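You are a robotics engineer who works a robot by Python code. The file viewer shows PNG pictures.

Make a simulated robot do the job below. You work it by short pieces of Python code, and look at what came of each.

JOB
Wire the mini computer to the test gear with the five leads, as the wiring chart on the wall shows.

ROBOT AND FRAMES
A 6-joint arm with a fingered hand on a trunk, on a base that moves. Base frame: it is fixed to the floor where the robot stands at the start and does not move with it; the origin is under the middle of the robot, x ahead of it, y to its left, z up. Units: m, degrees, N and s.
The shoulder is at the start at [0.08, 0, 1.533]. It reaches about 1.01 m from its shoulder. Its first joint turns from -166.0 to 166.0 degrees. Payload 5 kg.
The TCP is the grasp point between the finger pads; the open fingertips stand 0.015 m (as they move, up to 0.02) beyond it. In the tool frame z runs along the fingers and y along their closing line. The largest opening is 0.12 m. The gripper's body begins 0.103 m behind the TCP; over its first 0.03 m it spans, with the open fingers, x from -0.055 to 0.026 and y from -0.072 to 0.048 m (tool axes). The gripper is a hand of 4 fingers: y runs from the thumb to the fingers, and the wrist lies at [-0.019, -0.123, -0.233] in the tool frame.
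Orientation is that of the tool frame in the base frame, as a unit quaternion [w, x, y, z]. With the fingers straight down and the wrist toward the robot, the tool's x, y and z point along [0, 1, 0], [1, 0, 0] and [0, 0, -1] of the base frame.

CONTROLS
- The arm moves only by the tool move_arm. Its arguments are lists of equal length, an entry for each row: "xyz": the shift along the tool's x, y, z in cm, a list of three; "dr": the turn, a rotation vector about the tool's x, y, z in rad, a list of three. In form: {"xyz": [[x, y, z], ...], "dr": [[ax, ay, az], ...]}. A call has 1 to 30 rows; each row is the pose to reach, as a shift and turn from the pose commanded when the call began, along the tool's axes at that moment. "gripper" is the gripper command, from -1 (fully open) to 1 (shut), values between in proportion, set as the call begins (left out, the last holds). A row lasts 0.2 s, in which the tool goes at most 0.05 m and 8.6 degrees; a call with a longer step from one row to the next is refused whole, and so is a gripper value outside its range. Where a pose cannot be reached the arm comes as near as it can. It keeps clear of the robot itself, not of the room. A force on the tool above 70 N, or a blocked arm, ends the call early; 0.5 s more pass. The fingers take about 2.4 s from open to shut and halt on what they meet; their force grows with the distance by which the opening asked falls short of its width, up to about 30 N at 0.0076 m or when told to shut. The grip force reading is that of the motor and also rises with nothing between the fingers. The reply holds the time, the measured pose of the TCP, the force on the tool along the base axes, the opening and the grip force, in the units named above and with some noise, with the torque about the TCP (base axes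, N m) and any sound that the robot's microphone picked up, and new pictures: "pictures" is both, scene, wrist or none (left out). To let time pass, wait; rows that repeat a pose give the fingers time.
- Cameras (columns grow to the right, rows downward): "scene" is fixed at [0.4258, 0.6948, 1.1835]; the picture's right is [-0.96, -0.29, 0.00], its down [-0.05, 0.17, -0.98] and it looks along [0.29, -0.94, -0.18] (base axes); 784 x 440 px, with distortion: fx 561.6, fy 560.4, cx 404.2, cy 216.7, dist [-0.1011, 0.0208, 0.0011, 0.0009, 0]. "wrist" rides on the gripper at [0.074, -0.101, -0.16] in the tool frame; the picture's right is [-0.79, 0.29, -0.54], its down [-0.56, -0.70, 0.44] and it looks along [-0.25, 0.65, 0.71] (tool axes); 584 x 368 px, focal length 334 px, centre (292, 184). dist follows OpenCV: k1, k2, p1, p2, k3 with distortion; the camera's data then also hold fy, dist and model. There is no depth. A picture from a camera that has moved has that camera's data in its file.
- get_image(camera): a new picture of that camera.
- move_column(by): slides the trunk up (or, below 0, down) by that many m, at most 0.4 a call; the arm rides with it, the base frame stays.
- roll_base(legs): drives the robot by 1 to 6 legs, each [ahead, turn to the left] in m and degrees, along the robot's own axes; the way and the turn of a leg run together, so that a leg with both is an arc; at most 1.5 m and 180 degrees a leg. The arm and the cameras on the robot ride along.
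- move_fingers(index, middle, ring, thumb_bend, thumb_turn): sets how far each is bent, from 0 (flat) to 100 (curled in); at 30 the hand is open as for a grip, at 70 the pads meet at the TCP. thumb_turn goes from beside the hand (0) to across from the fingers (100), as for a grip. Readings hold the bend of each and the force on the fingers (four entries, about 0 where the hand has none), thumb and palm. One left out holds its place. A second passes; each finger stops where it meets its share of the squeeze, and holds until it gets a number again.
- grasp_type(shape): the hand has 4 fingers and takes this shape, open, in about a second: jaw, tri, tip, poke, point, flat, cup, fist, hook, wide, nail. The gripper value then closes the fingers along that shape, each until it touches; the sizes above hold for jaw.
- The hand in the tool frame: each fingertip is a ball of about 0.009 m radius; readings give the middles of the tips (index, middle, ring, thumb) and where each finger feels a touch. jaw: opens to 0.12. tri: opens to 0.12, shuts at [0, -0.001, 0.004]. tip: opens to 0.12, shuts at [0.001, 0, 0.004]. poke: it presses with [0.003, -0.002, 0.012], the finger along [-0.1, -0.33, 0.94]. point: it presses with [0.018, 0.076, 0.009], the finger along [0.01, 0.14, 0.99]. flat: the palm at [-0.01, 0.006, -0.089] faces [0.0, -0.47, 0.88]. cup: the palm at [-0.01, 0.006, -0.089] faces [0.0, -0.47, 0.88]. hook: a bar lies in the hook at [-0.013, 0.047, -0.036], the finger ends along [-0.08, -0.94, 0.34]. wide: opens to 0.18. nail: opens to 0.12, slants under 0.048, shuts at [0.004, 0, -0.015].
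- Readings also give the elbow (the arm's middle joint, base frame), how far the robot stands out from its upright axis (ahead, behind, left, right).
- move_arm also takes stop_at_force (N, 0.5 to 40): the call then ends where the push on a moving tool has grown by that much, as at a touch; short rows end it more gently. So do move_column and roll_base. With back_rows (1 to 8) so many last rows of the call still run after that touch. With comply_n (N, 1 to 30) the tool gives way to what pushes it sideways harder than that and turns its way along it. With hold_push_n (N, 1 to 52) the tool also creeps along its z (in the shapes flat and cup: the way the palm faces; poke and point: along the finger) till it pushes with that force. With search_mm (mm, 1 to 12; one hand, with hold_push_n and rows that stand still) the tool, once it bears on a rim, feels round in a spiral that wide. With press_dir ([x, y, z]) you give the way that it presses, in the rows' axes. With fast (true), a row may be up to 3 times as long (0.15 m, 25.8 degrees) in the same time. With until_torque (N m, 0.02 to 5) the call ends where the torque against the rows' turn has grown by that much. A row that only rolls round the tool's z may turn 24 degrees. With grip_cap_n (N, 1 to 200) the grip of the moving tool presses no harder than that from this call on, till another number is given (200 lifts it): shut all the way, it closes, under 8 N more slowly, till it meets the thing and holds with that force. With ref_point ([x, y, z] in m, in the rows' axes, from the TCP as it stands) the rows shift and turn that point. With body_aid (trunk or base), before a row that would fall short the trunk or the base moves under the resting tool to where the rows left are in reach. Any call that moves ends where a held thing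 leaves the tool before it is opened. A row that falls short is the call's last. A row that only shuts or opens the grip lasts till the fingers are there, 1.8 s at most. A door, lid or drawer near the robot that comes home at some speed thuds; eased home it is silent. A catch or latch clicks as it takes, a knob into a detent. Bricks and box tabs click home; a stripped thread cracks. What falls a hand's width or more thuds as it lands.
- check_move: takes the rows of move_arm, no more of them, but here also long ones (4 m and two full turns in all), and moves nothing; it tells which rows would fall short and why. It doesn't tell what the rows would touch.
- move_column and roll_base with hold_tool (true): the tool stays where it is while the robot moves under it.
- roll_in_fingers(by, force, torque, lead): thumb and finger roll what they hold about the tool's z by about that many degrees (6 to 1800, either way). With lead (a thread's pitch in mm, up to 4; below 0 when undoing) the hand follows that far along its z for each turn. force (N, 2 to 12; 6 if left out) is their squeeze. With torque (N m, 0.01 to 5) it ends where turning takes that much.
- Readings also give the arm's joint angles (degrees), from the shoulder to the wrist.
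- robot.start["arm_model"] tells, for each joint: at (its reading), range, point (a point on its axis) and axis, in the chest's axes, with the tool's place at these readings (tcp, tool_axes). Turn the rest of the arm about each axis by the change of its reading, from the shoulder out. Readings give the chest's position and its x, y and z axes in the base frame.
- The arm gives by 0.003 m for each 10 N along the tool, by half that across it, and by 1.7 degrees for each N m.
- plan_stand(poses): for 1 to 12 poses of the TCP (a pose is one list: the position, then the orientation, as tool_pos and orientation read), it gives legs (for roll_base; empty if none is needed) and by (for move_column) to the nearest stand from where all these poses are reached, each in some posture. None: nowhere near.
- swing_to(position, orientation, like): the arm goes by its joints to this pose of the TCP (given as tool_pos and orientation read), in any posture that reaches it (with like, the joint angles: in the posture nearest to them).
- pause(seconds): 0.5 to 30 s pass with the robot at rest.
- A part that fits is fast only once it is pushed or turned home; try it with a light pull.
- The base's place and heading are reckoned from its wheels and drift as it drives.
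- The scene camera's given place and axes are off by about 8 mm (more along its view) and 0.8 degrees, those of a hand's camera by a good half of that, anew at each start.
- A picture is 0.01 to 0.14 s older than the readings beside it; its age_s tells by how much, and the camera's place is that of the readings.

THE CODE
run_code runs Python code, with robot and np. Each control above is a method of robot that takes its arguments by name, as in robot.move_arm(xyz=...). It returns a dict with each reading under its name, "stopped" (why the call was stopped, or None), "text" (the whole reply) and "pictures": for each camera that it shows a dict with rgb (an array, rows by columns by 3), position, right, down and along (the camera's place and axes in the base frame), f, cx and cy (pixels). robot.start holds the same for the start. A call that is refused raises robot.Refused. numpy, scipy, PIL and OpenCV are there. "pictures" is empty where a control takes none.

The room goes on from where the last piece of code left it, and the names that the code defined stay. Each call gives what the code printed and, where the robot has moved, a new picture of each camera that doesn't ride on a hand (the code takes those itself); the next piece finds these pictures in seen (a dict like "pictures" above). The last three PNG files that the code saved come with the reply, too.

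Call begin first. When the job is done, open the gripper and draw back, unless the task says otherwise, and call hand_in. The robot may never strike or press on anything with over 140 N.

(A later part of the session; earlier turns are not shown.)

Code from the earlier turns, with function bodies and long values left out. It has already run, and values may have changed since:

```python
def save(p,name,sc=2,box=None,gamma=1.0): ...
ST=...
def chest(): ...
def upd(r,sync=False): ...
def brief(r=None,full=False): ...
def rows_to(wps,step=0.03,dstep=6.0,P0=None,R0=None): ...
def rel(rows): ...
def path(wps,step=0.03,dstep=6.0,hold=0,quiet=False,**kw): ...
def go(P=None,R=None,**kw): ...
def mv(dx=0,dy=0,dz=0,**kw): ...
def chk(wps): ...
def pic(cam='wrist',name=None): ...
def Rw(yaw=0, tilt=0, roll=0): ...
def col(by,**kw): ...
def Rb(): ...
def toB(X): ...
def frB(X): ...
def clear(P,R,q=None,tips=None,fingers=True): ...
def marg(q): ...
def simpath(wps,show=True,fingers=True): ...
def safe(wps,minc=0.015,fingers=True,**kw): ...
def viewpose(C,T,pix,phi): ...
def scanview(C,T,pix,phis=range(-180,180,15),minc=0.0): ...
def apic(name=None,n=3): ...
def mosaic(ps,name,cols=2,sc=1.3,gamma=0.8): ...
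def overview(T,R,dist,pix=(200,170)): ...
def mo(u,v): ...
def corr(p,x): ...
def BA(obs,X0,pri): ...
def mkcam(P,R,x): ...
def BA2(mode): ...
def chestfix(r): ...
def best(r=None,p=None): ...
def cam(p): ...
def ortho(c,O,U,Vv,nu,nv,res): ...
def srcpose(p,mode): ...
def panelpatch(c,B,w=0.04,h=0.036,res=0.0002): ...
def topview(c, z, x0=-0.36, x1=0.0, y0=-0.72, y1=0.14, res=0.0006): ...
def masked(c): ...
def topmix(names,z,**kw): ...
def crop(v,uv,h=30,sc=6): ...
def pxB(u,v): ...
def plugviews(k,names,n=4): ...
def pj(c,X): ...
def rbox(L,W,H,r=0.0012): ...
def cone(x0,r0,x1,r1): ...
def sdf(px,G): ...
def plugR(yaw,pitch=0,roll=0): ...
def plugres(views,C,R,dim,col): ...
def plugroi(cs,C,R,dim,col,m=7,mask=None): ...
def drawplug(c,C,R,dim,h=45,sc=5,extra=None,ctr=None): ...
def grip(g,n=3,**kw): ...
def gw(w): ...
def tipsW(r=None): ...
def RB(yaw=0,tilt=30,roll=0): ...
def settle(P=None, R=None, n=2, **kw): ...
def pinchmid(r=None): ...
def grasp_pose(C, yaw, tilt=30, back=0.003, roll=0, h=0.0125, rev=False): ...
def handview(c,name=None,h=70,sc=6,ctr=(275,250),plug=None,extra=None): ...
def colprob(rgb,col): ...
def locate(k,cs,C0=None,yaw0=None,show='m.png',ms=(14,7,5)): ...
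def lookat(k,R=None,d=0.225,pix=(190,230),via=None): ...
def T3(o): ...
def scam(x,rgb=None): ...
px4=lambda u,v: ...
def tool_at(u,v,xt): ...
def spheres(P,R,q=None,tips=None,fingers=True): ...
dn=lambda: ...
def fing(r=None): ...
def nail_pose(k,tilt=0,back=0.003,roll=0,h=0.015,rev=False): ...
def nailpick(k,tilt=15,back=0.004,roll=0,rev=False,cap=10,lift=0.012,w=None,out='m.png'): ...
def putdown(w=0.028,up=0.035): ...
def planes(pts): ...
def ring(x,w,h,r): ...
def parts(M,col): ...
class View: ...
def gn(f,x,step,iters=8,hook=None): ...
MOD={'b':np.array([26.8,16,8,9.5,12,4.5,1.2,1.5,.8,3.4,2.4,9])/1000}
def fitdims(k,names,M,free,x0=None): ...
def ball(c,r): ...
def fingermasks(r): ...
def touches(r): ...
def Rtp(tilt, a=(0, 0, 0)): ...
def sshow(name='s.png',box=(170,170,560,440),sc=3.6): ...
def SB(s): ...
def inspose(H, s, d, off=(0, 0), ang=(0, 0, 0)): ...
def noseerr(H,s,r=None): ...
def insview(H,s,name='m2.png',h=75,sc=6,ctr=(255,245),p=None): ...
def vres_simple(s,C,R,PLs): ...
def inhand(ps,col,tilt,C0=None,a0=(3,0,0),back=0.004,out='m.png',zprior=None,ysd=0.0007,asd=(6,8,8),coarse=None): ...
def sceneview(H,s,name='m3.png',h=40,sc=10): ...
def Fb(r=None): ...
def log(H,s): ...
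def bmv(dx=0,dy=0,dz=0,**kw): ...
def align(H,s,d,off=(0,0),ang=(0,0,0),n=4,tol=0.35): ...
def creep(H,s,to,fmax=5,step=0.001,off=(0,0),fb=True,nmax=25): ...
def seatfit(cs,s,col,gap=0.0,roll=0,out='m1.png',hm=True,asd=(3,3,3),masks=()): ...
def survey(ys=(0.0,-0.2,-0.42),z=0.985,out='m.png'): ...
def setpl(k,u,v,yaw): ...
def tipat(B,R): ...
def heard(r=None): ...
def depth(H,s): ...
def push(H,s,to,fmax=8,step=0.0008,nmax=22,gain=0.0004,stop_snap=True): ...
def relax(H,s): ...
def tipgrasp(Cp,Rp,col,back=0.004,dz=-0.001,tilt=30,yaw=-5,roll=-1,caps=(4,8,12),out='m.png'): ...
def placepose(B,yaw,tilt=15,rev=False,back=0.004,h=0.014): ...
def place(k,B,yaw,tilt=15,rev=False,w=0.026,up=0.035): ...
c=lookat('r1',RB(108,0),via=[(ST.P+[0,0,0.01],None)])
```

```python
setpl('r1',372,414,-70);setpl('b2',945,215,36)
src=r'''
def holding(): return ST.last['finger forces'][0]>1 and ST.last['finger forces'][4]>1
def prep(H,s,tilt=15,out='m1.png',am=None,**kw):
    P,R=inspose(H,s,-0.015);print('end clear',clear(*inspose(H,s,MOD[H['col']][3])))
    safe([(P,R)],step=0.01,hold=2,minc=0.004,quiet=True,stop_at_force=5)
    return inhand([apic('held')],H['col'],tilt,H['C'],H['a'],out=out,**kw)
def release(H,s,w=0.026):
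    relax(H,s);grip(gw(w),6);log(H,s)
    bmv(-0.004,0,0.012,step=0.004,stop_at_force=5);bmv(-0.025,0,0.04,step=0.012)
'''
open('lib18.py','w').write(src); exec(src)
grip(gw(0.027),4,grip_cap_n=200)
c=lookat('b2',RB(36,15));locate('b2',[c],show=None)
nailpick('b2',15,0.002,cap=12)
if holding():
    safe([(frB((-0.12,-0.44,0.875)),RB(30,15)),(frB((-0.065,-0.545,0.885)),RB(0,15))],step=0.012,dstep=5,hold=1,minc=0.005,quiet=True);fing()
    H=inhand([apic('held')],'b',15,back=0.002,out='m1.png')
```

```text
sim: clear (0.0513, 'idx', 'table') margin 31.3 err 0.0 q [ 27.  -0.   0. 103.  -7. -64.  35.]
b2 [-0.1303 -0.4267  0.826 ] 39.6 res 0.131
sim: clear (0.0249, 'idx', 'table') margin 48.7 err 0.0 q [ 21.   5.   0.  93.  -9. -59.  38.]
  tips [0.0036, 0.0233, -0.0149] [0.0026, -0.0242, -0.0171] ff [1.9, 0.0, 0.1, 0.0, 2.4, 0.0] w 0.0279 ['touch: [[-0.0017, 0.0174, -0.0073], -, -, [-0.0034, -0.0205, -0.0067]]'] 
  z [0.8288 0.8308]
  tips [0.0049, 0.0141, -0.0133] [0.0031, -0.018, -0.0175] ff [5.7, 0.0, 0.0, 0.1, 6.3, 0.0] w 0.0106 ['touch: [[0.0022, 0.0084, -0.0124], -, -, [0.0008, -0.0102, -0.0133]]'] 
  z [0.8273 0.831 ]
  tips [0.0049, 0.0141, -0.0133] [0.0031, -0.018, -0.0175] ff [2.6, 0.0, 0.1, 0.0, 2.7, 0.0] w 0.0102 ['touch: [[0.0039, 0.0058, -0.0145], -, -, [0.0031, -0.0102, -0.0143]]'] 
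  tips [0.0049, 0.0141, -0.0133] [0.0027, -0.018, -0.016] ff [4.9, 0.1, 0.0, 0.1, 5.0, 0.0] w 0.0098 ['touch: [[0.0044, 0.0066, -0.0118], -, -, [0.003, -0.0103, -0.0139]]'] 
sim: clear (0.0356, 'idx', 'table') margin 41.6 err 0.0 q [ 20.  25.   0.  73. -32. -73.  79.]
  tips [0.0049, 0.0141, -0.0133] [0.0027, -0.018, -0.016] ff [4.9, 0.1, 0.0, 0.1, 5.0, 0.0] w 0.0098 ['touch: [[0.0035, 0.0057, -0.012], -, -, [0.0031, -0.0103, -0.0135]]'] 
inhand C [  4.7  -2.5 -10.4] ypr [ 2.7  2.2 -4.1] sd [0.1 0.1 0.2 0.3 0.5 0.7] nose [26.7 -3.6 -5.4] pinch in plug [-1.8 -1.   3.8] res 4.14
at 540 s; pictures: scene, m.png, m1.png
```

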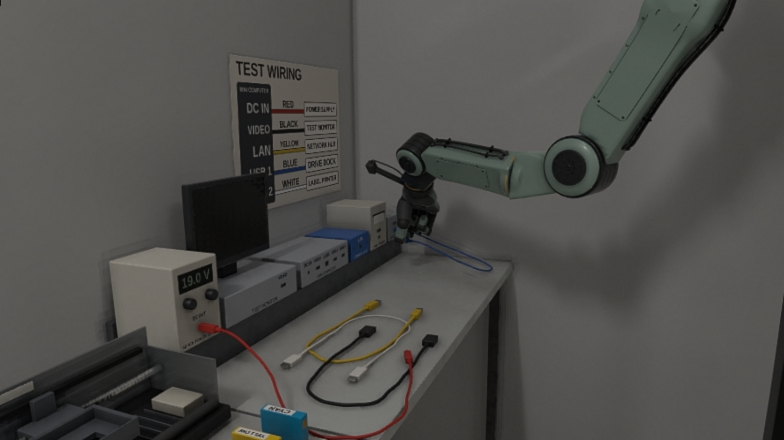

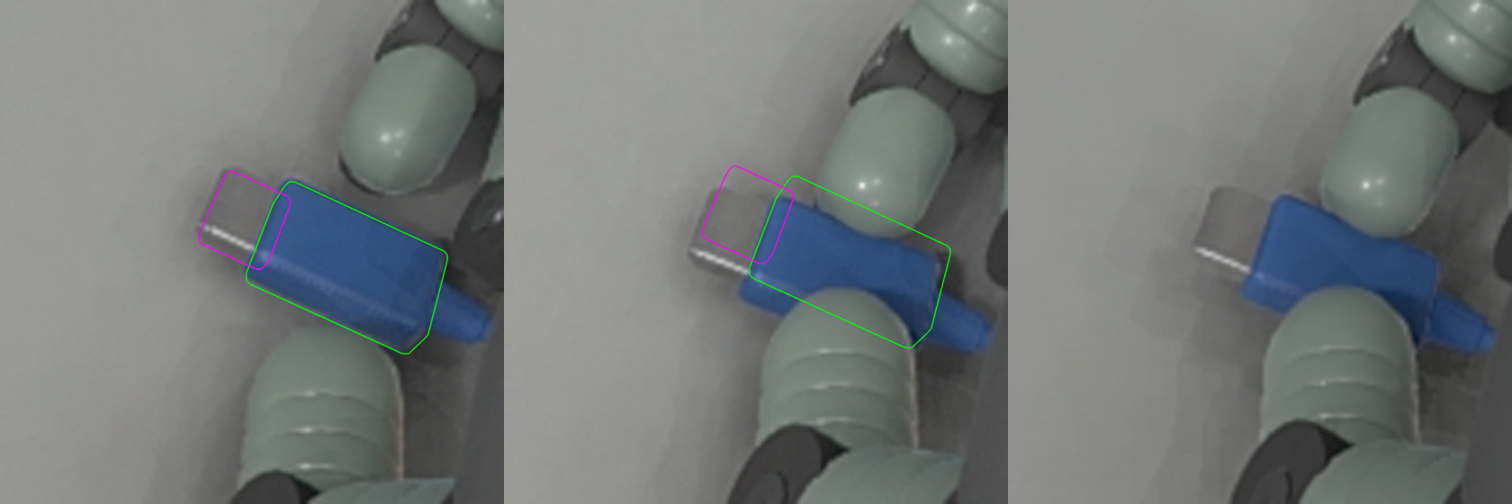

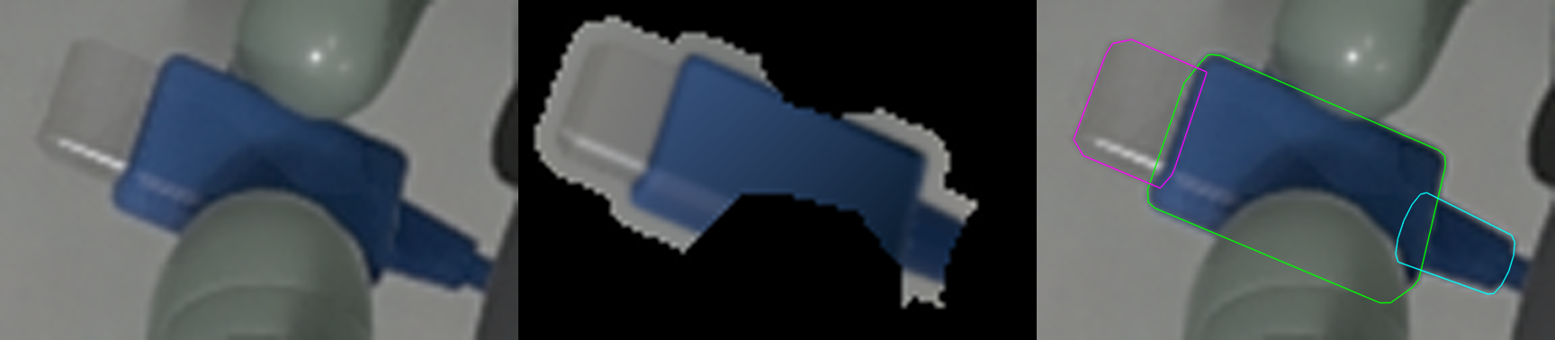

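```python
H=prep(H,'prn');OFF=(-0.0007,0.0002)
align(H,'prn',-0.003,off=OFF)
creep(H,'prn',0.0015,fmax=1.5,off=OFF)
push(H,'prn',0.005,fmax=7.5)
insview(H,'prn',h=70,sc=6,ctr=(265,245));
```

```text
end clear (0.0046, 'dip', 'prn')
sim: clear (0.0284, 'dip', 'prn') margin 40.3 err 0.0 q [ 21.  32.   0.  62. -29. -75.  81.]
inhand C [  4.8  -2.7 -10.6] ypr [ 2.9  2.3 -4. ] sd [0.1 0.1 0.2 0.3 0.4 0.7] nose [26.8 -3.8 -5.6] pinch in plug [-1.9 -1.1  3.7] res 4.38
nose [-3.  -0.7  0.3] ang [0.1 0.5 0.1] F [-0.4  0.1 -0.5] ff 4.9 4.9 tips [  4.9  14.1 -13.3   2.7 -18.  -16. ]  
nose [-1.4 -1.7  0.4] ang [0.1 0.5 0. ] F [ 0.1  0.1 -0.1] ff 4.9 5.0 tips [  4.9  14.1 -13.3   2.7 -18.  -16. ]  
nose [ 0.1 -0.9  0.6] ang [0.1 0.6 0. ] F [0.4 0.1 0.1] ff 5.1 4.9 tips [  4.9  14.1 -13.3   2.7 -18.  -16. ]  
nose [ 0.9 -1.2  0.6] ang [ 0.   0.5 -0. ] F [-0.4 -0.4 -0.1] ff 5.0 4.9 tips [  4.9  14.1 -13.3   2.7 -18.  -16. ]  
nose [ 0.9 -1.2  0.6] ang [ 0.   0.5 -0. ] F [ 0.   0.4 -0.4] ff 4.9 4.7 tips [  4.9  14.1 -13.3   2.7 -16.9 -16.3]  
nose [ 2.1 -0.7  0.4] ang [ 0.1  0.1 -0.2] F [-1.7 -0.   0.1] ff 6.7 6.9 tips [  4.9  14.1 -13.3   3.1 -17.4 -16.9]  
d 2.5 nose [ 2.9 -1.   1.1] ang [-0.   0.1 -0.2] F [-2.3  0.4 -0. ] ff 9.9 9.8 tips [  4.9  14.1 -13.3   3.1 -17.4 -16.9]  
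d 1.6 nose [ 2.1 -0.8  0.1] ang [-0.   0.1 -0.1] F [-3.   0.1  0. ] ff 10.3 10.5 tips [  4.9  14.1 -13.3   3.1 -17.4 -16.9]  
d 3.3 nose [ 4.  -1.3  1. ] ang [ 0.   0.1 -0.2] F [-3.8  0.6 -0. ] ff 10.4 10.7 tips [  4.9  14.1 -13.3   3.1 -17.4 -16.9]  
d 4.0 nose [ 4.6 -0.4  0.8] ang [ 0.   0.1 -0.2] F [-4.   0.2  0.1] ff 10.6 10.5 tips [  4.9  14.1 -13.3   3.1 -17.4 -16.9]  
d 3.6 nose [ 4.6 -0.3 -0.5] ang [ 0.   0.1 -0.1] F [-5.7  0.5  0.1] ff 10.5 11.1 tips [  4.9  14.1 -13.3   3.1 -17.4 -16.9]  
d 3.6 nose [ 4.6 -0.3 -0.5] ang [ 0.   0.1 -0.1] F [-6.   0.4  0.3] ff 10.5 10.7 tips [  4.9  14.1 -13.3   3.1 -17.4 -16.9]  
d 5.2 nose [ 6.3 -1.2  0.4] ang [-0.   0.1 -0.2] F [-6.3  0.5  0.7] ff 9.7 10.4 tips [  4.9  14.1 -13.3   1.6 -17.7 -17.4]
at 554 s; pictures: scene, m1.png, m2.png
```

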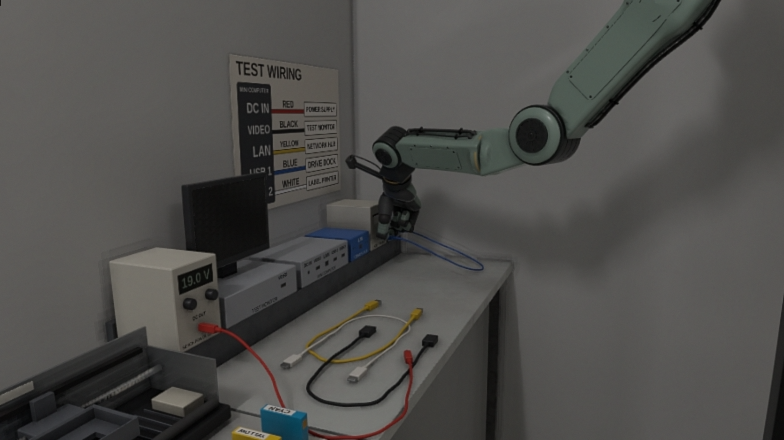

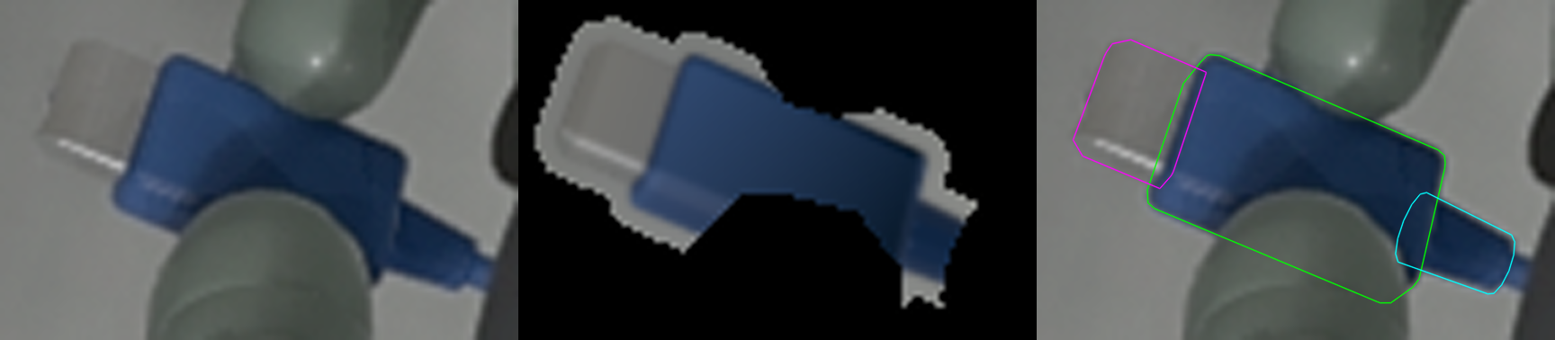

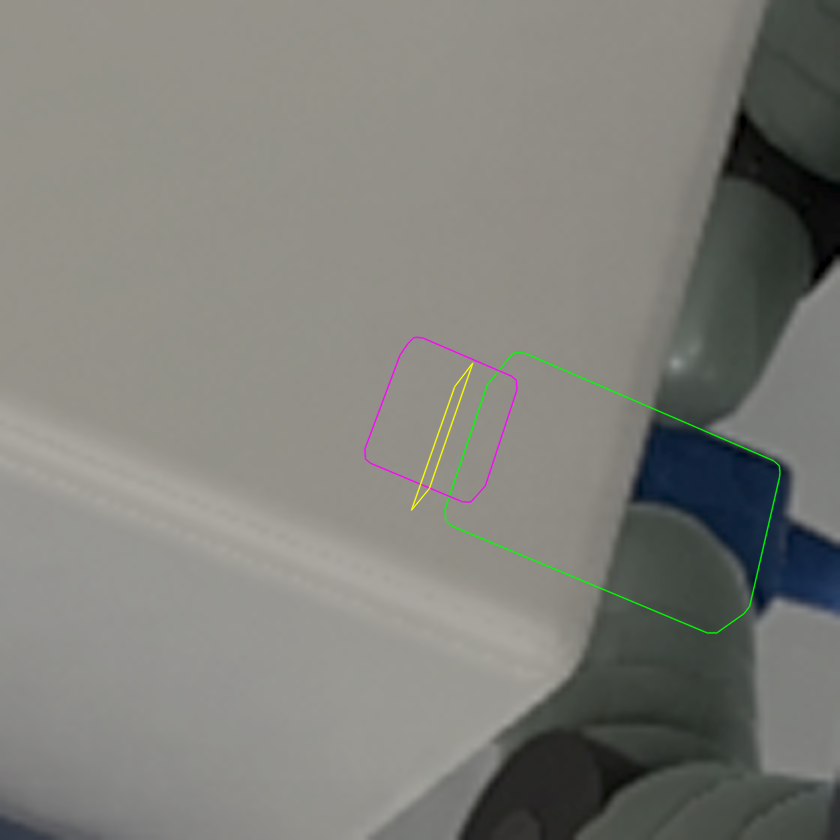

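```python
bmv(0.0008,0,0,hold=3);log(H,'prn')
release(H,'prn')
safe([(frB((-0.085,-0.55,0.955)),RB(5,38))],quiet=True,minc=0.01,hold=2)
c1=cam(apic());seatfit([c1],'prn','b',gap=0.0042,asd=(3,3,3))
c=lookat('w1',RB(90,15),via=[(frB((-0.17,-0.3,0.96)),RB(50,20)),(frB((-0.17,-0.1,0.94)),RB(90,15))]);locate('w1',[c],ms=(8,5));save(c,'w.png',gamma=.8)
```

```text
nose [ 6.3 -1.2  0.4] ang [ 0.   0.1 -0.2] F [-6.3 -0.2  0.6] ff 9.9 10.5 tips [  4.9  14.1 -13.3   1.6 -17.7 -17.4]  
nose [ 4.3 -0.4  0.9] ang [ 0.1  0.2 -0.2] F [-0.7  0.2  0.1] ff 5.5 6.3 tips [  5.2  12.1 -13.6   2.5 -17.7 -16.3]  
nose [ 4.8 -0.6  1.2] ang [ 0.1  0.1 -0.2] F [-0.2  0.2  0. ] ff 0.0 0.0 tips [  3.7  22.1 -14.2   2.5 -23.3 -15.7]  
sim: clear (0.0529, 'dip', 'prn') margin 37.5 err 0.0 q [ 27.  11.   0.  96. -18. -60.  75.]
seat prn front [-8.2  0.7 -0.3] ypr [-7.9  8.2  0.3]
sim: clear (0.0334, 'pip', 'monb') margin 26.0 err 0.0 q [-10.   9.   0.  92.   5. -62.  16.]
w1 [-0.0928 -0.013   0.826 ] 84.8 res 0.303
at 570 s; pictures: scene, m1.png, m.png, w.png
```

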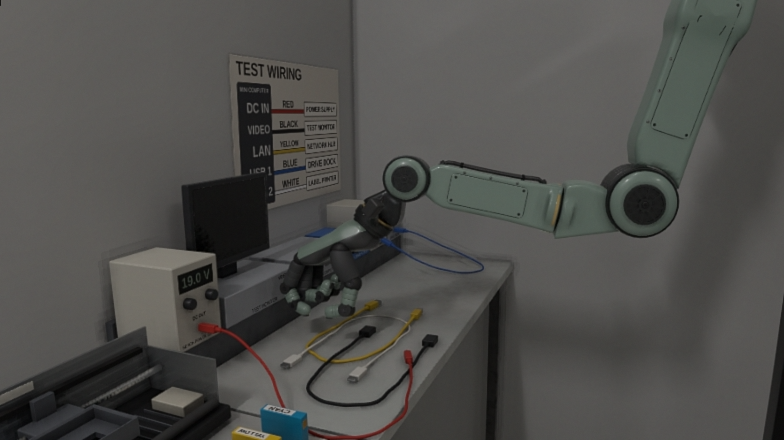

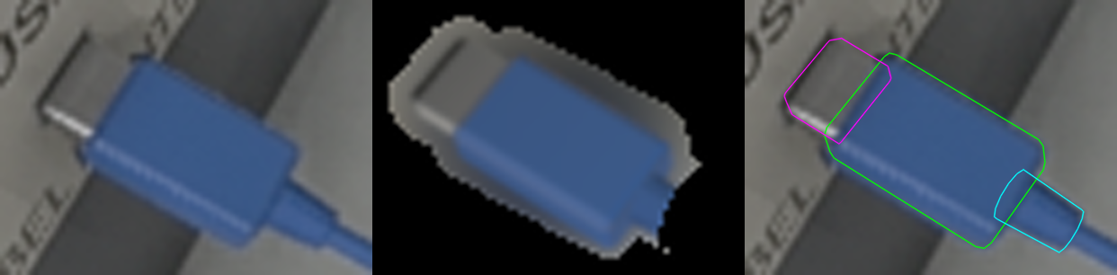

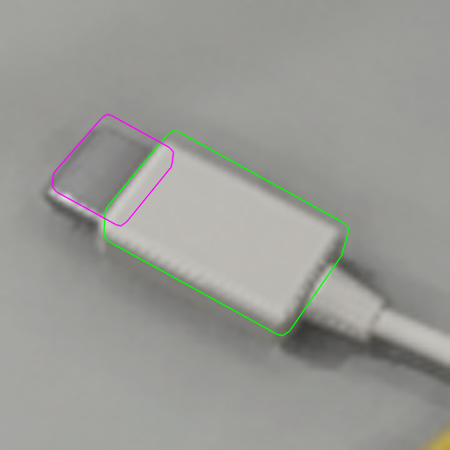

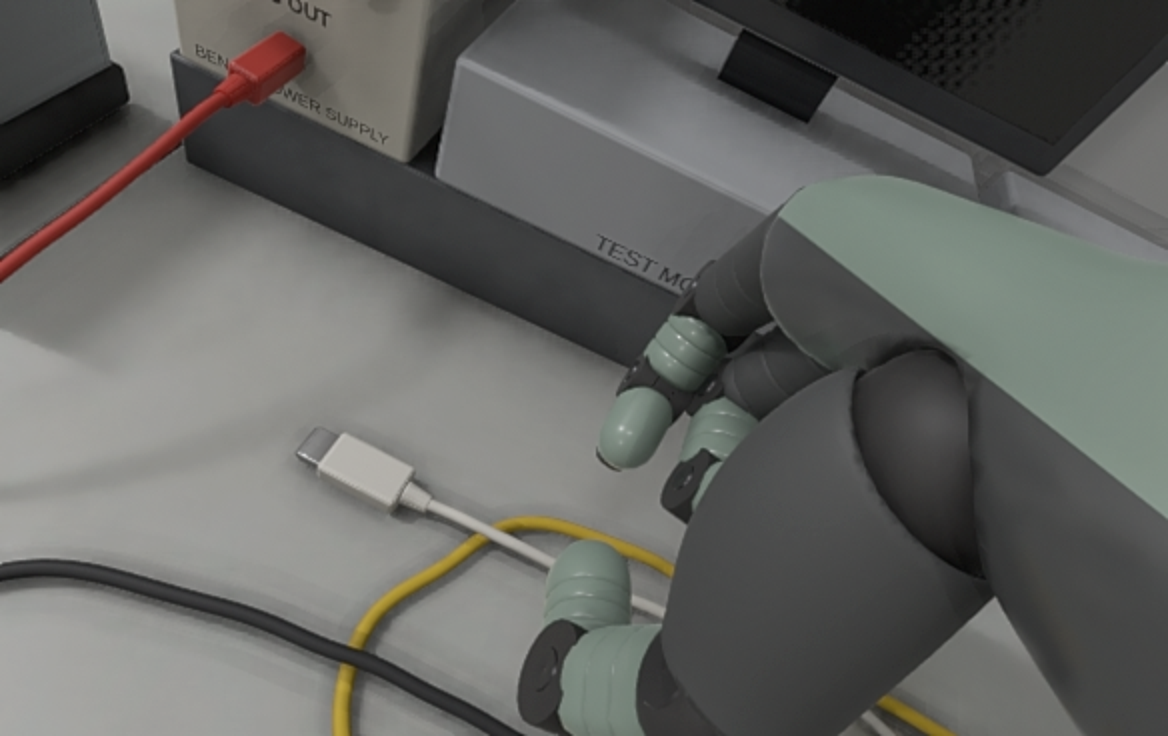

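```python
safe([(frB((-0.17,-0.15,0.95)),RB(80,15)),(frB((-0.15,-0.42,0.96)),RB(30,25))],quiet=True,minc=0.01)
upd(robot.grasp_type(shape='tip'));grip(gw(0.028),8,grip_cap_n=200)
safe([(frB((-0.075,-0.57,0.935)),RB(0,40))],quiet=True,minc=0.01,hold=2);c1=cam(apic())
safe([(frB((-0.11,-0.575,0.925)),RB(55,35))],quiet=True,minc=0.01,hold=2);c2=cam(apic())
mosaic([c1,c2],'w.png')
Cp,Rp=seatfit([c1,c2],'prn','b',gap=0.007,asd=(20,20,5))
sshow(box=(360,200,520,300),sc=6)
```

```text
sim: clear (0.0513, 'pip', 'monb') margin 27.8 err 0.0 q [ 21.   2.   0. 115.  -8. -73.  48.]
sim: clear (0.0622, 'thumb', 'prn') margin 36.2 err 0.0 q [ 27.  13.   0.  90. -23. -55.  83.]
sim: clear (0.0093, 'wr', 'side') margin 48.0 err 0.0 q [ 48.  22.   0.  78.  38. -67.  -4.]
Traceback (most recent call last):
  File "code77", line 5, in <module>
    safe([(frB((-0.11,-0.575,0.925)),RB(55,35))],quiet=True,minc=0.01,hold=2);c2=cam(apic())
    ~~~~^^^^^^^^^^^^^^^^^^^^^^^^^^^^^^^^^^^^^^^^^^^^^^^^^^^^^^^^^^^^^^^^^^^^^
RuntimeError: unsafe path
at 580 s; pictures: scene
```

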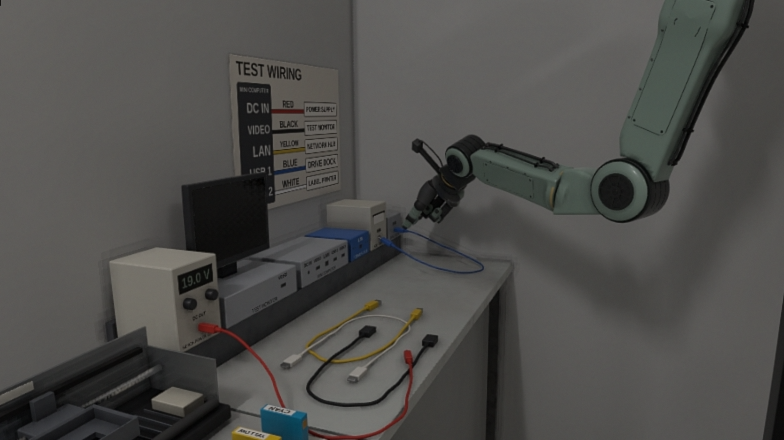

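```python
safe([(frB((-0.11,-0.55,0.93)),RB(42,38))],quiet=True,minc=0.01,hold=2);c2=cam(apic())
mosaic([c1,c2],'w.png')
src=open('lib14.py').read().replace("masks=()):\n    M=MOD","masks=(),x0=None,psd=0.0005):\n    M=MOD").replace("x=np.r_[-gap,0,0,0,0,roll];","x=np.r_[-gap,0,0,0,0,roll] if x0 is None else np.array(x0,float);").replace("x[1:3]/0.0005","x[1:3]/psd")
open('lib14.py','w').write(src);exec(src)
Cp,Rp=seatfit([c1,c2],'prn','b',gap=0.007,asd=(30,30,5),x0=(-.007,0,-.002,0,18,0),psd=0.003)
sshow(box=(360,200,520,300),sc=6)
```

```text
sim: clear (0.054, 'mcpR', 'side') margin 54.4 err 0.0 q [ 44.  14.   0.  89.  29. -60.  14.]
seat prn front [-6.9 -0.  -2.8] ypr [ 0.9 33.7  3.3]
at 582 s; pictures: scene, w.png, m1.png, s.png
```

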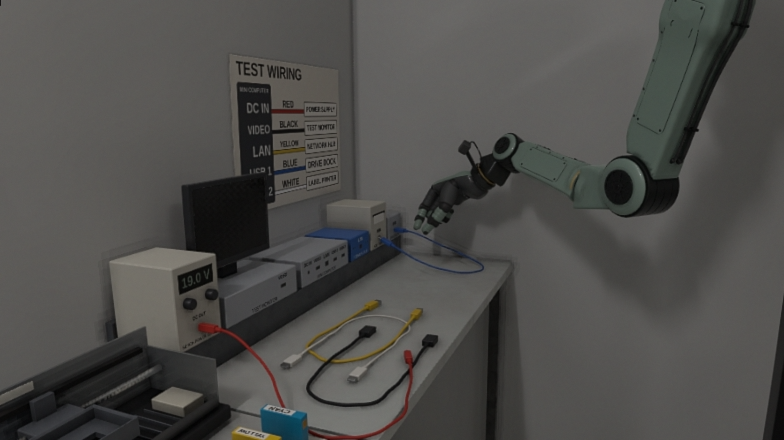

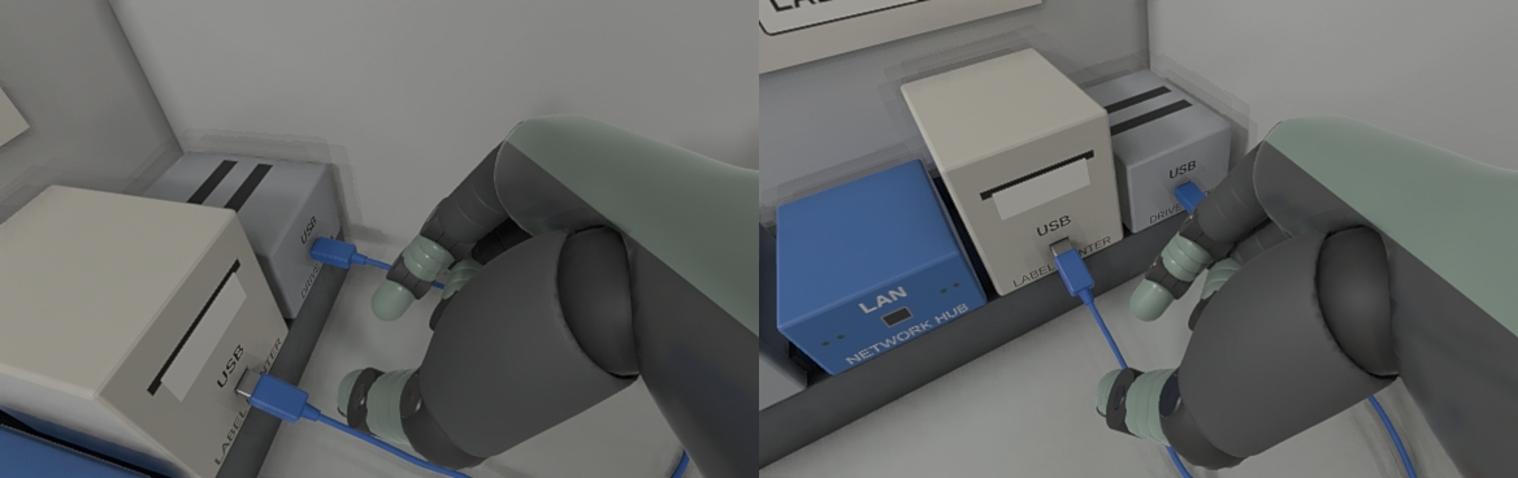

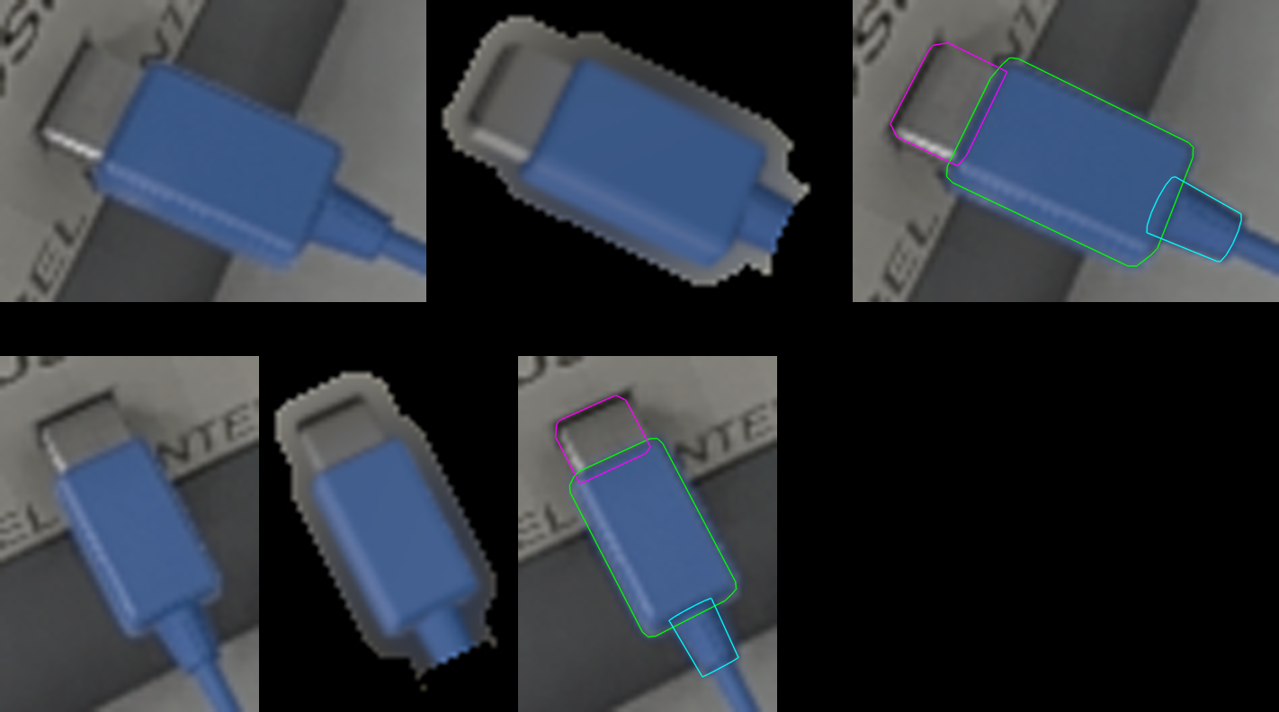

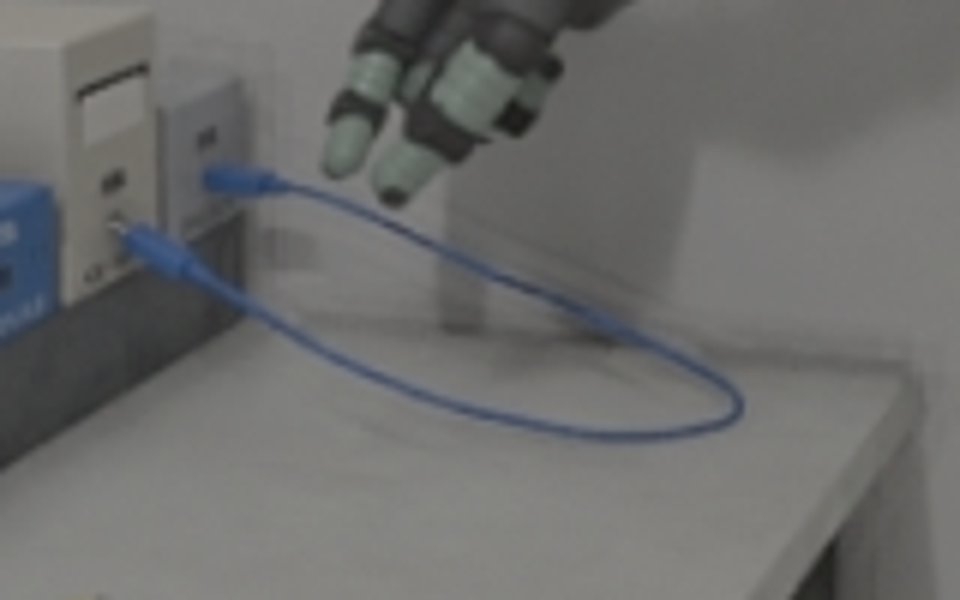

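```python
safe([(frB((-0.085,-0.56,0.93)),RB(0,55))],quiet=True,minc=0.01,hold=2)
c3=cam(apic());Cp,Rp=seatfit([c1,c2,c3],'prn','b',gap=0.007,asd=(30,30,5),x0=(-.0069,0,-.0028,0.9,33.7,3.3),psd=0.003)
# keep the approach along the plug's own up direction
src=open('lib16.py').read().replace("[(P+Rb()@[-0.012,0,0.025],R),(P+Rb()@[0,0,0.012],R)]","[(P+Rp@[-0.008,0,0.027],R),(P+Rp@[0,0,0.012],R)]")
open('lib16.py','w').write(src);exec(src)
H=tipgrasp(Cp,Rp,'b',back=0.004,tilt=27,caps=(4,8,12));print(H)
```

```text
sim: clear (0.0585, 'mcpR', 'side') margin 54.6 err 0.0 q [ 28.   6.   0.  90. -24. -37.  94.]
seat prn front [-7.3  0.1 -2.5] ypr [ 1.1 33.4  2.8]
sim: clear (0.0175, 'thumb', 'prn') margin 56.6 err 0.0 q [ 25.  12.   0.  74. -36. -28. 115.]
settle [ 0.3776  0.7498 -1.104 ]
tips in plug [[-5.9, -22.4, -2.5], [-2.8, 23.3, -3.3]] [0.0, 0.0, 0.1, 0.0, 0.0, 0.0]
  tips [0.0022, 0.0152, 0.0049] [-0.0004, -0.0147, 0.0041] ff [4.4, 0.0, 0.1, 0.0, 4.7, 0.1] w 0.0107 ['touch: [[0.0007, 0.0085, 0.0054], -, -, [0.0014, -0.007, 0.0042]]'] 
tips in plug [[-3.5, -15.8, -1.5], [-3.6, 14.2, -2.5]] [0.  0.2 0. ]
  tips [0.0032, 0.0149, 0.0051] [-0.0004, -0.0147, 0.0041] ff [8.0, 0.0, 0.0, 0.1, 7.8, 0.2] w 0.0088 ['touch: [[0.0022, 0.0082, 0.0057], -, -, [0.0007, -0.0073, 0.0042]]'] 
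tips in plug [[-3.2, -16.7, -1.0], [-4.3, 13.1, -2.3]] [-0.6  0.  -0.2]
  tips [0.0024, 0.0147, 0.0046] [-0.0004, -0.0147, 0.0041] ff [12.4, 0.0, 0.1, 0.0, 12.6, 0.0] w 0.0092 ['touch: [[0.0011, 0.0094, 0.0055], -, -, [0.0007, -0.0069, 0.0038]]'] 
tips in plug [[-3.4, -15.3, -1.1], [-3.6, 14.2, -2.5]] [-0.8 -0.1  0. ]
{'C': array([ 0.0049, -0.0008,  0.0043]), 'a': array([ 4.7819, -0.2781,  1.037 ]), 'R': array([[ 0.8857, -0.066 ,  0.4596],
       [-0.0834, -0.9964,  0.0176],
       [ 0.4567, -0.0539, -0.888 ]]), 'nose': array([ 0.0249, -0.0027,  0.0147]), 'tilt': 27, 'col': 'b'}
at 593 s; pictures: scene, m1.png, m.png
```

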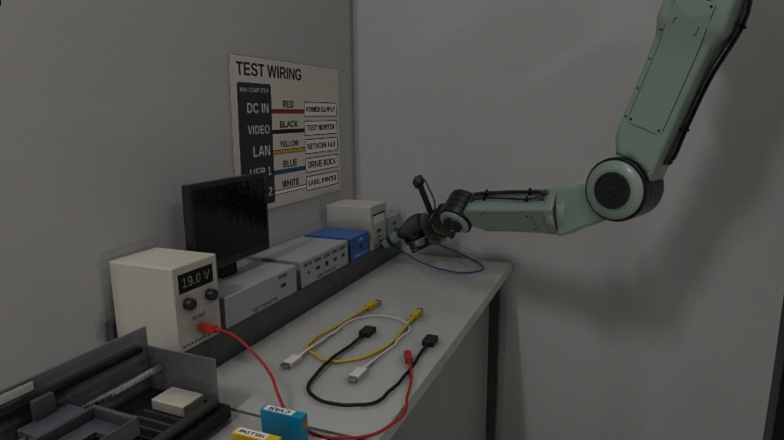

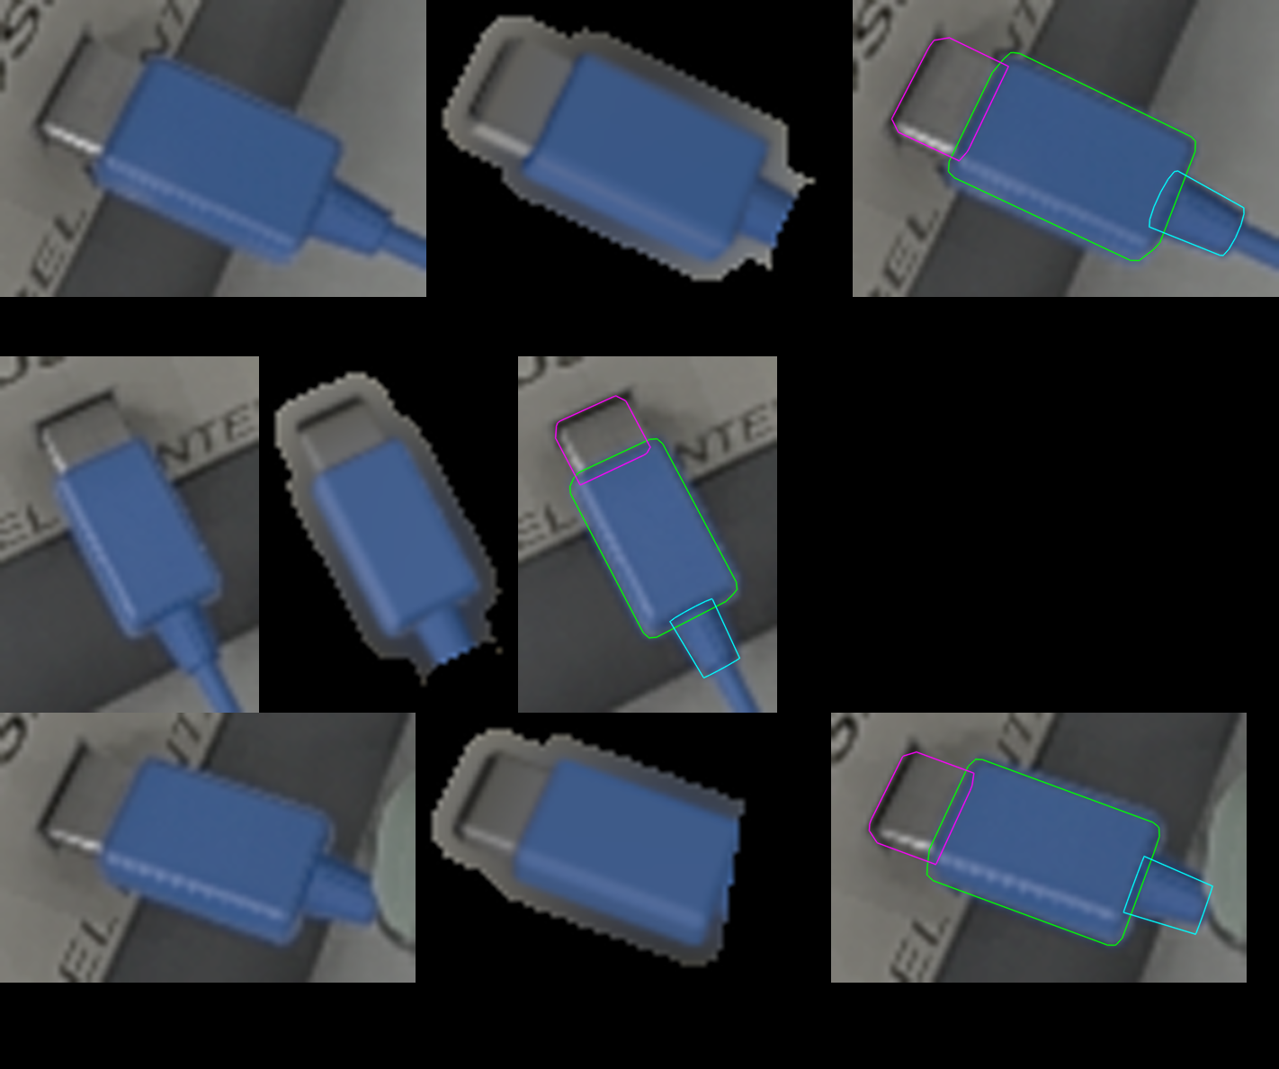

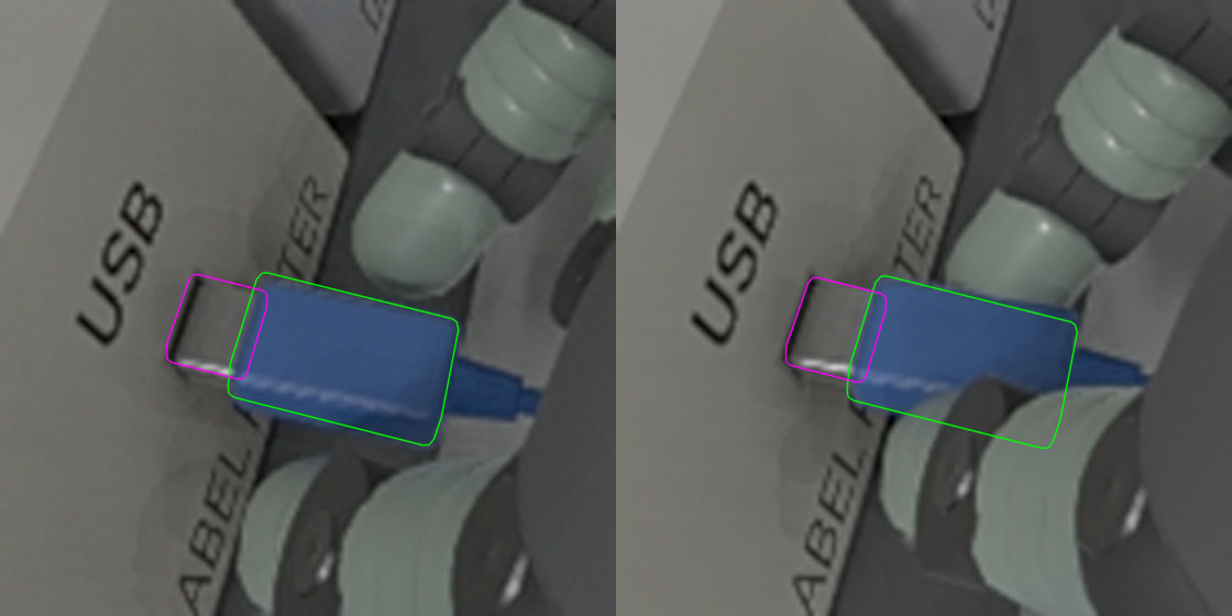

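```python
go(ST.P+Rp@[-0.012,0,0],step=0.003,hold=1,quiet=True);fing()
go(ST.P+Rb()@[-0.02,0.02,0.01],step=0.008,hold=2,quiet=True);pa=apic()
P,R=inspose(H,'u1',-0.06,ang=(0,15,0));safe([(P,R)],step=0.012,dstep=4,hold=2,quiet=True,minc=0.005);pb=apic();fing()
P,R=inspose(H,'u1',-0.03);safe([(P,R)],step=0.012,dstep=4,hold=2,quiet=True,minc=0.005);pc=apic('held');fing()
for p in(pa,pb,pc): Hx=inhand([p],'b',27,H['C'],H['a'],out=None,zprior=-0.001,am=(5,0,1),asd=(3,8,4),coarse=True)
H=inhand([pb,pc],'b',27,Hx['C'],Hx['a'],out='m.png',zprior=-0.001,am=(5,0,1),asd=(3,8,4))
sceneview(H,'u1',h=30,sc=14)
```

```text
tips [0.0024, 0.0147, 0.0046] [-0.0004, -0.0147, 0.0041] ff [12.6, 0.0, 0.0, 0.1, 12.4, 0.0] w 0.0092 ['touch: [[0.0005, 0.0083, 0.0055], -, -, [0.0008, -0.0071, 0.0043]]'] 
sim: clear (0.0476, 'thumb', 'pc') margin 44.3 err 0.0 q [ -6.   5.   0.  91. -48. -71. 123.]
  tips [0.0024, 0.0147, 0.0046] [-0.0004, -0.0147, 0.0041] ff [12.5, 0.0, 0.1, 0.1, 12.4, 0.1] w 0.0092 ['touch: [[0.0008, 0.0094, 0.0048], -, -, [0.0012, -0.0066, 0.0041]]'] 
sim: clear (0.0464, 'thumb', 'pc') margin 31.9 err 0.0 q [ -5.  16.   0.  84. -43. -83. 109.]
  tips [0.0024, 0.0147, 0.0046] [-0.0004, -0.0147, 0.0041] ff [12.4, 0.1, 0.0, 0.0, 12.4, 0.1] w 0.0092 ['touch: [[0.0012, 0.009, 0.0051], -, -, [0.0005, -0.0073, 0.0043]]'] 
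inhand C [4.7 0.4 4.7] ypr [ 5.7 -4.  10. ] sd [0.1 0.2 0.2 0.4 0.6 1. ] nose [24.  -1.8 16.3] pinch in plug [-3.4  0.3 -1.7] res 4.48
inhand C [ 5.  -0.7  3.5] ypr [ 5.9 -6.  -2.9] sd [0.1 0.1 0.2 0.3 0.5 0.7] nose [23.8 -3.  15.8] pinch in plug [-2.9 -0.4 -2.9] res 4.1
inhand C [ 4.9 -0.6  3.8] ypr [ 5.  -7.  -3.5] sd [0.1 0.1 0.2 0.4 0.7 0.9] nose [23.6 -2.5 16.4] pinch in plug [-3.  -0.3 -2.7] res 4.32
inhand C [ 4.9 -0.6  3.8] ypr [ 5.  -7.  -3.5] sd [0.1 0.1 0.2 0.4 0.6 0.7] nose [23.6 -2.5 16.5] pinch in plug [-3.  -0.3 -2.7] res 4.24
at 601 s; pictures: scene, m.png, m3.png
```

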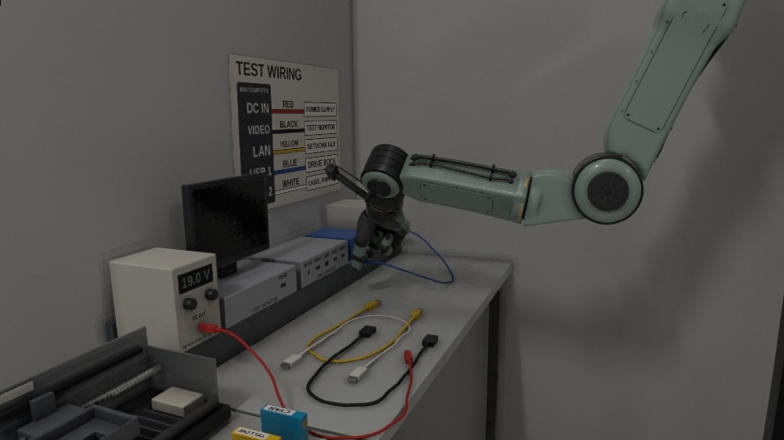

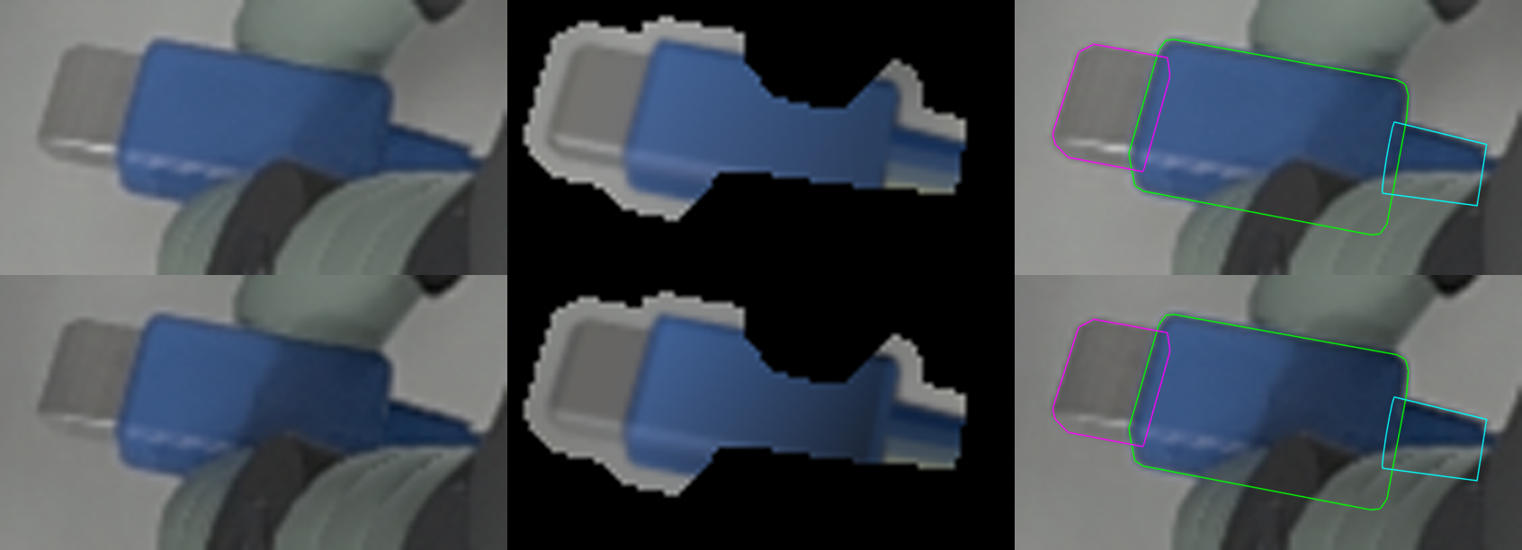

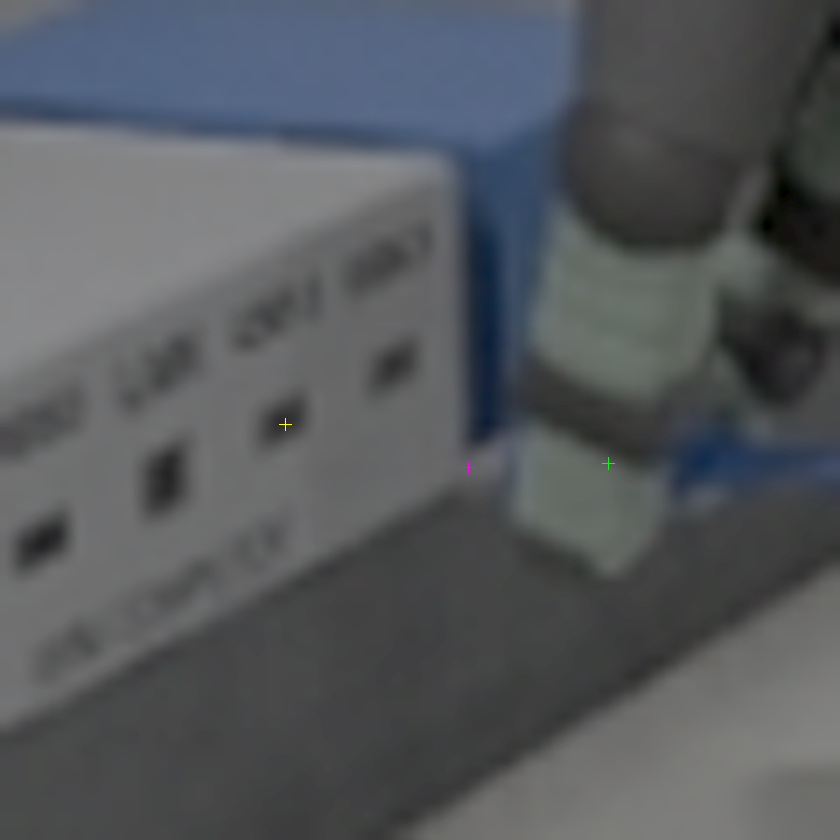

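```python
H=prep(H,'u1',27,zprior=-0.002,am=(5,-6,-2),asd=(3,4,4));OFF=(-0.0004,0.0)
align(H,'u1',-0.003,off=OFF)
creep(H,'u1',0.0015,fmax=1.5,off=OFF)
push(H,'u1',0.004,fmax=5.5)
insview(H,'u1',h=70,sc=6,ctr=(265,245));
```

```text
end clear (0.007, 'thumb', 'pc')
sim: clear (0.0308, 'thumb', 'pc') margin 37.8 err 0.0 q [ -3.  15.   0.  84. -39. -77. 114.]
inhand C [ 4.9 -0.7  3.5] ypr [ 4.7 -7.4 -4.2] sd [0.1 0.2 0.3 0.5 0.9 1. ] nose [23.5 -2.5 16.3] pinch in plug [-2.9 -0.4 -2.9] res 4.23
nose [-3.6 -0.3  0. ] ang [-0.2  0.2 -0.2] F [ 0.  -0.2 -0.5] ff 12.4 12.5 tips [  2.4  14.7   4.6  -0.4 -14.7   4.1]  
nose [-3.  -0.1 -1.4] ang [-0.2  0.1 -0.2] F [ 0.4  0.1 -0.5] ff 12.5 12.4 tips [  2.4  14.7   4.6  -0.4 -14.7   4.1]  
nose [-1.  -0.2  0.4] ang [-0.1  0.2 -0.2] F [ 0.1  0.1 -0.3] ff 12.5 12.5 tips [  2.4  14.7   4.6  -0.4 -14.7   4.1]  
nose [-1.   0.1  0.2] ang [-0.1  0.2 -0.1] F [ 0.5 -0.3 -0. ] ff 12.6 12.5 tips [  2.4  14.7   4.6  -0.4 -14.7   4.1]  
nose [-0.1 -0.5 -0.6] ang [-0.1  0.1 -0.1] F [-0.2  0.3  0.3] ff 12.7 12.7 tips [  2.4  14.7   4.6  -0.4 -14.7   4.1]  
nose [ 1.2 -0.5  1. ] ang [-0.2  0.2 -0.1] F [-1.1 -0.4 -0.2] ff 12.5 12.1 tips [  2.4  14.7   4.6  -0.4 -14.7   4.1]  
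nose [ 1.8 -0.7  0.9] ang [-0.2  0.1 -0.1] F [-2.1 -0.2 -0.6] ff 12.5 12.6 tips [  2.4  14.7   4.6  -1.1 -14.5   4.3]  
d 2.2 nose [ 2.6 -0.6  1.8] ang [-0.2  0.2 -0.1] F [-2.6 -0.6 -0.1] ff 12.5 12.4 tips [  2.4  14.7   4.6  -0.9 -14.3   4. ]  
d 2.3 nose [ 3.1 -1.1  0.1] ang [-0.2  0.1 -0.1] F [-4.3  0.6 -0.1] ff 12.4 13.1 tips [  2.4  14.7   4.6  -1.2 -15.6   4.3]  
d 2.5 nose [ 3.4 -1.2  0.2] ang [-0.2  0.  -0.1] F [-5.4  0.5 -0.4] ff 12.3 13.0 tips [  2.4  14.7   4.6  -0.9 -14.4   4.3]  
d 2.6 nose [ 3.7 -1.   0.5] ang [-0.2  0.  -0.1] F [-6.3  0.6 -0.4] ff 12.3 13.0 tips [  2.4  14.7   4.6  -0.9 -14.4   4.3]
at 613 s; pictures: scene, m1.png, m2.png
```

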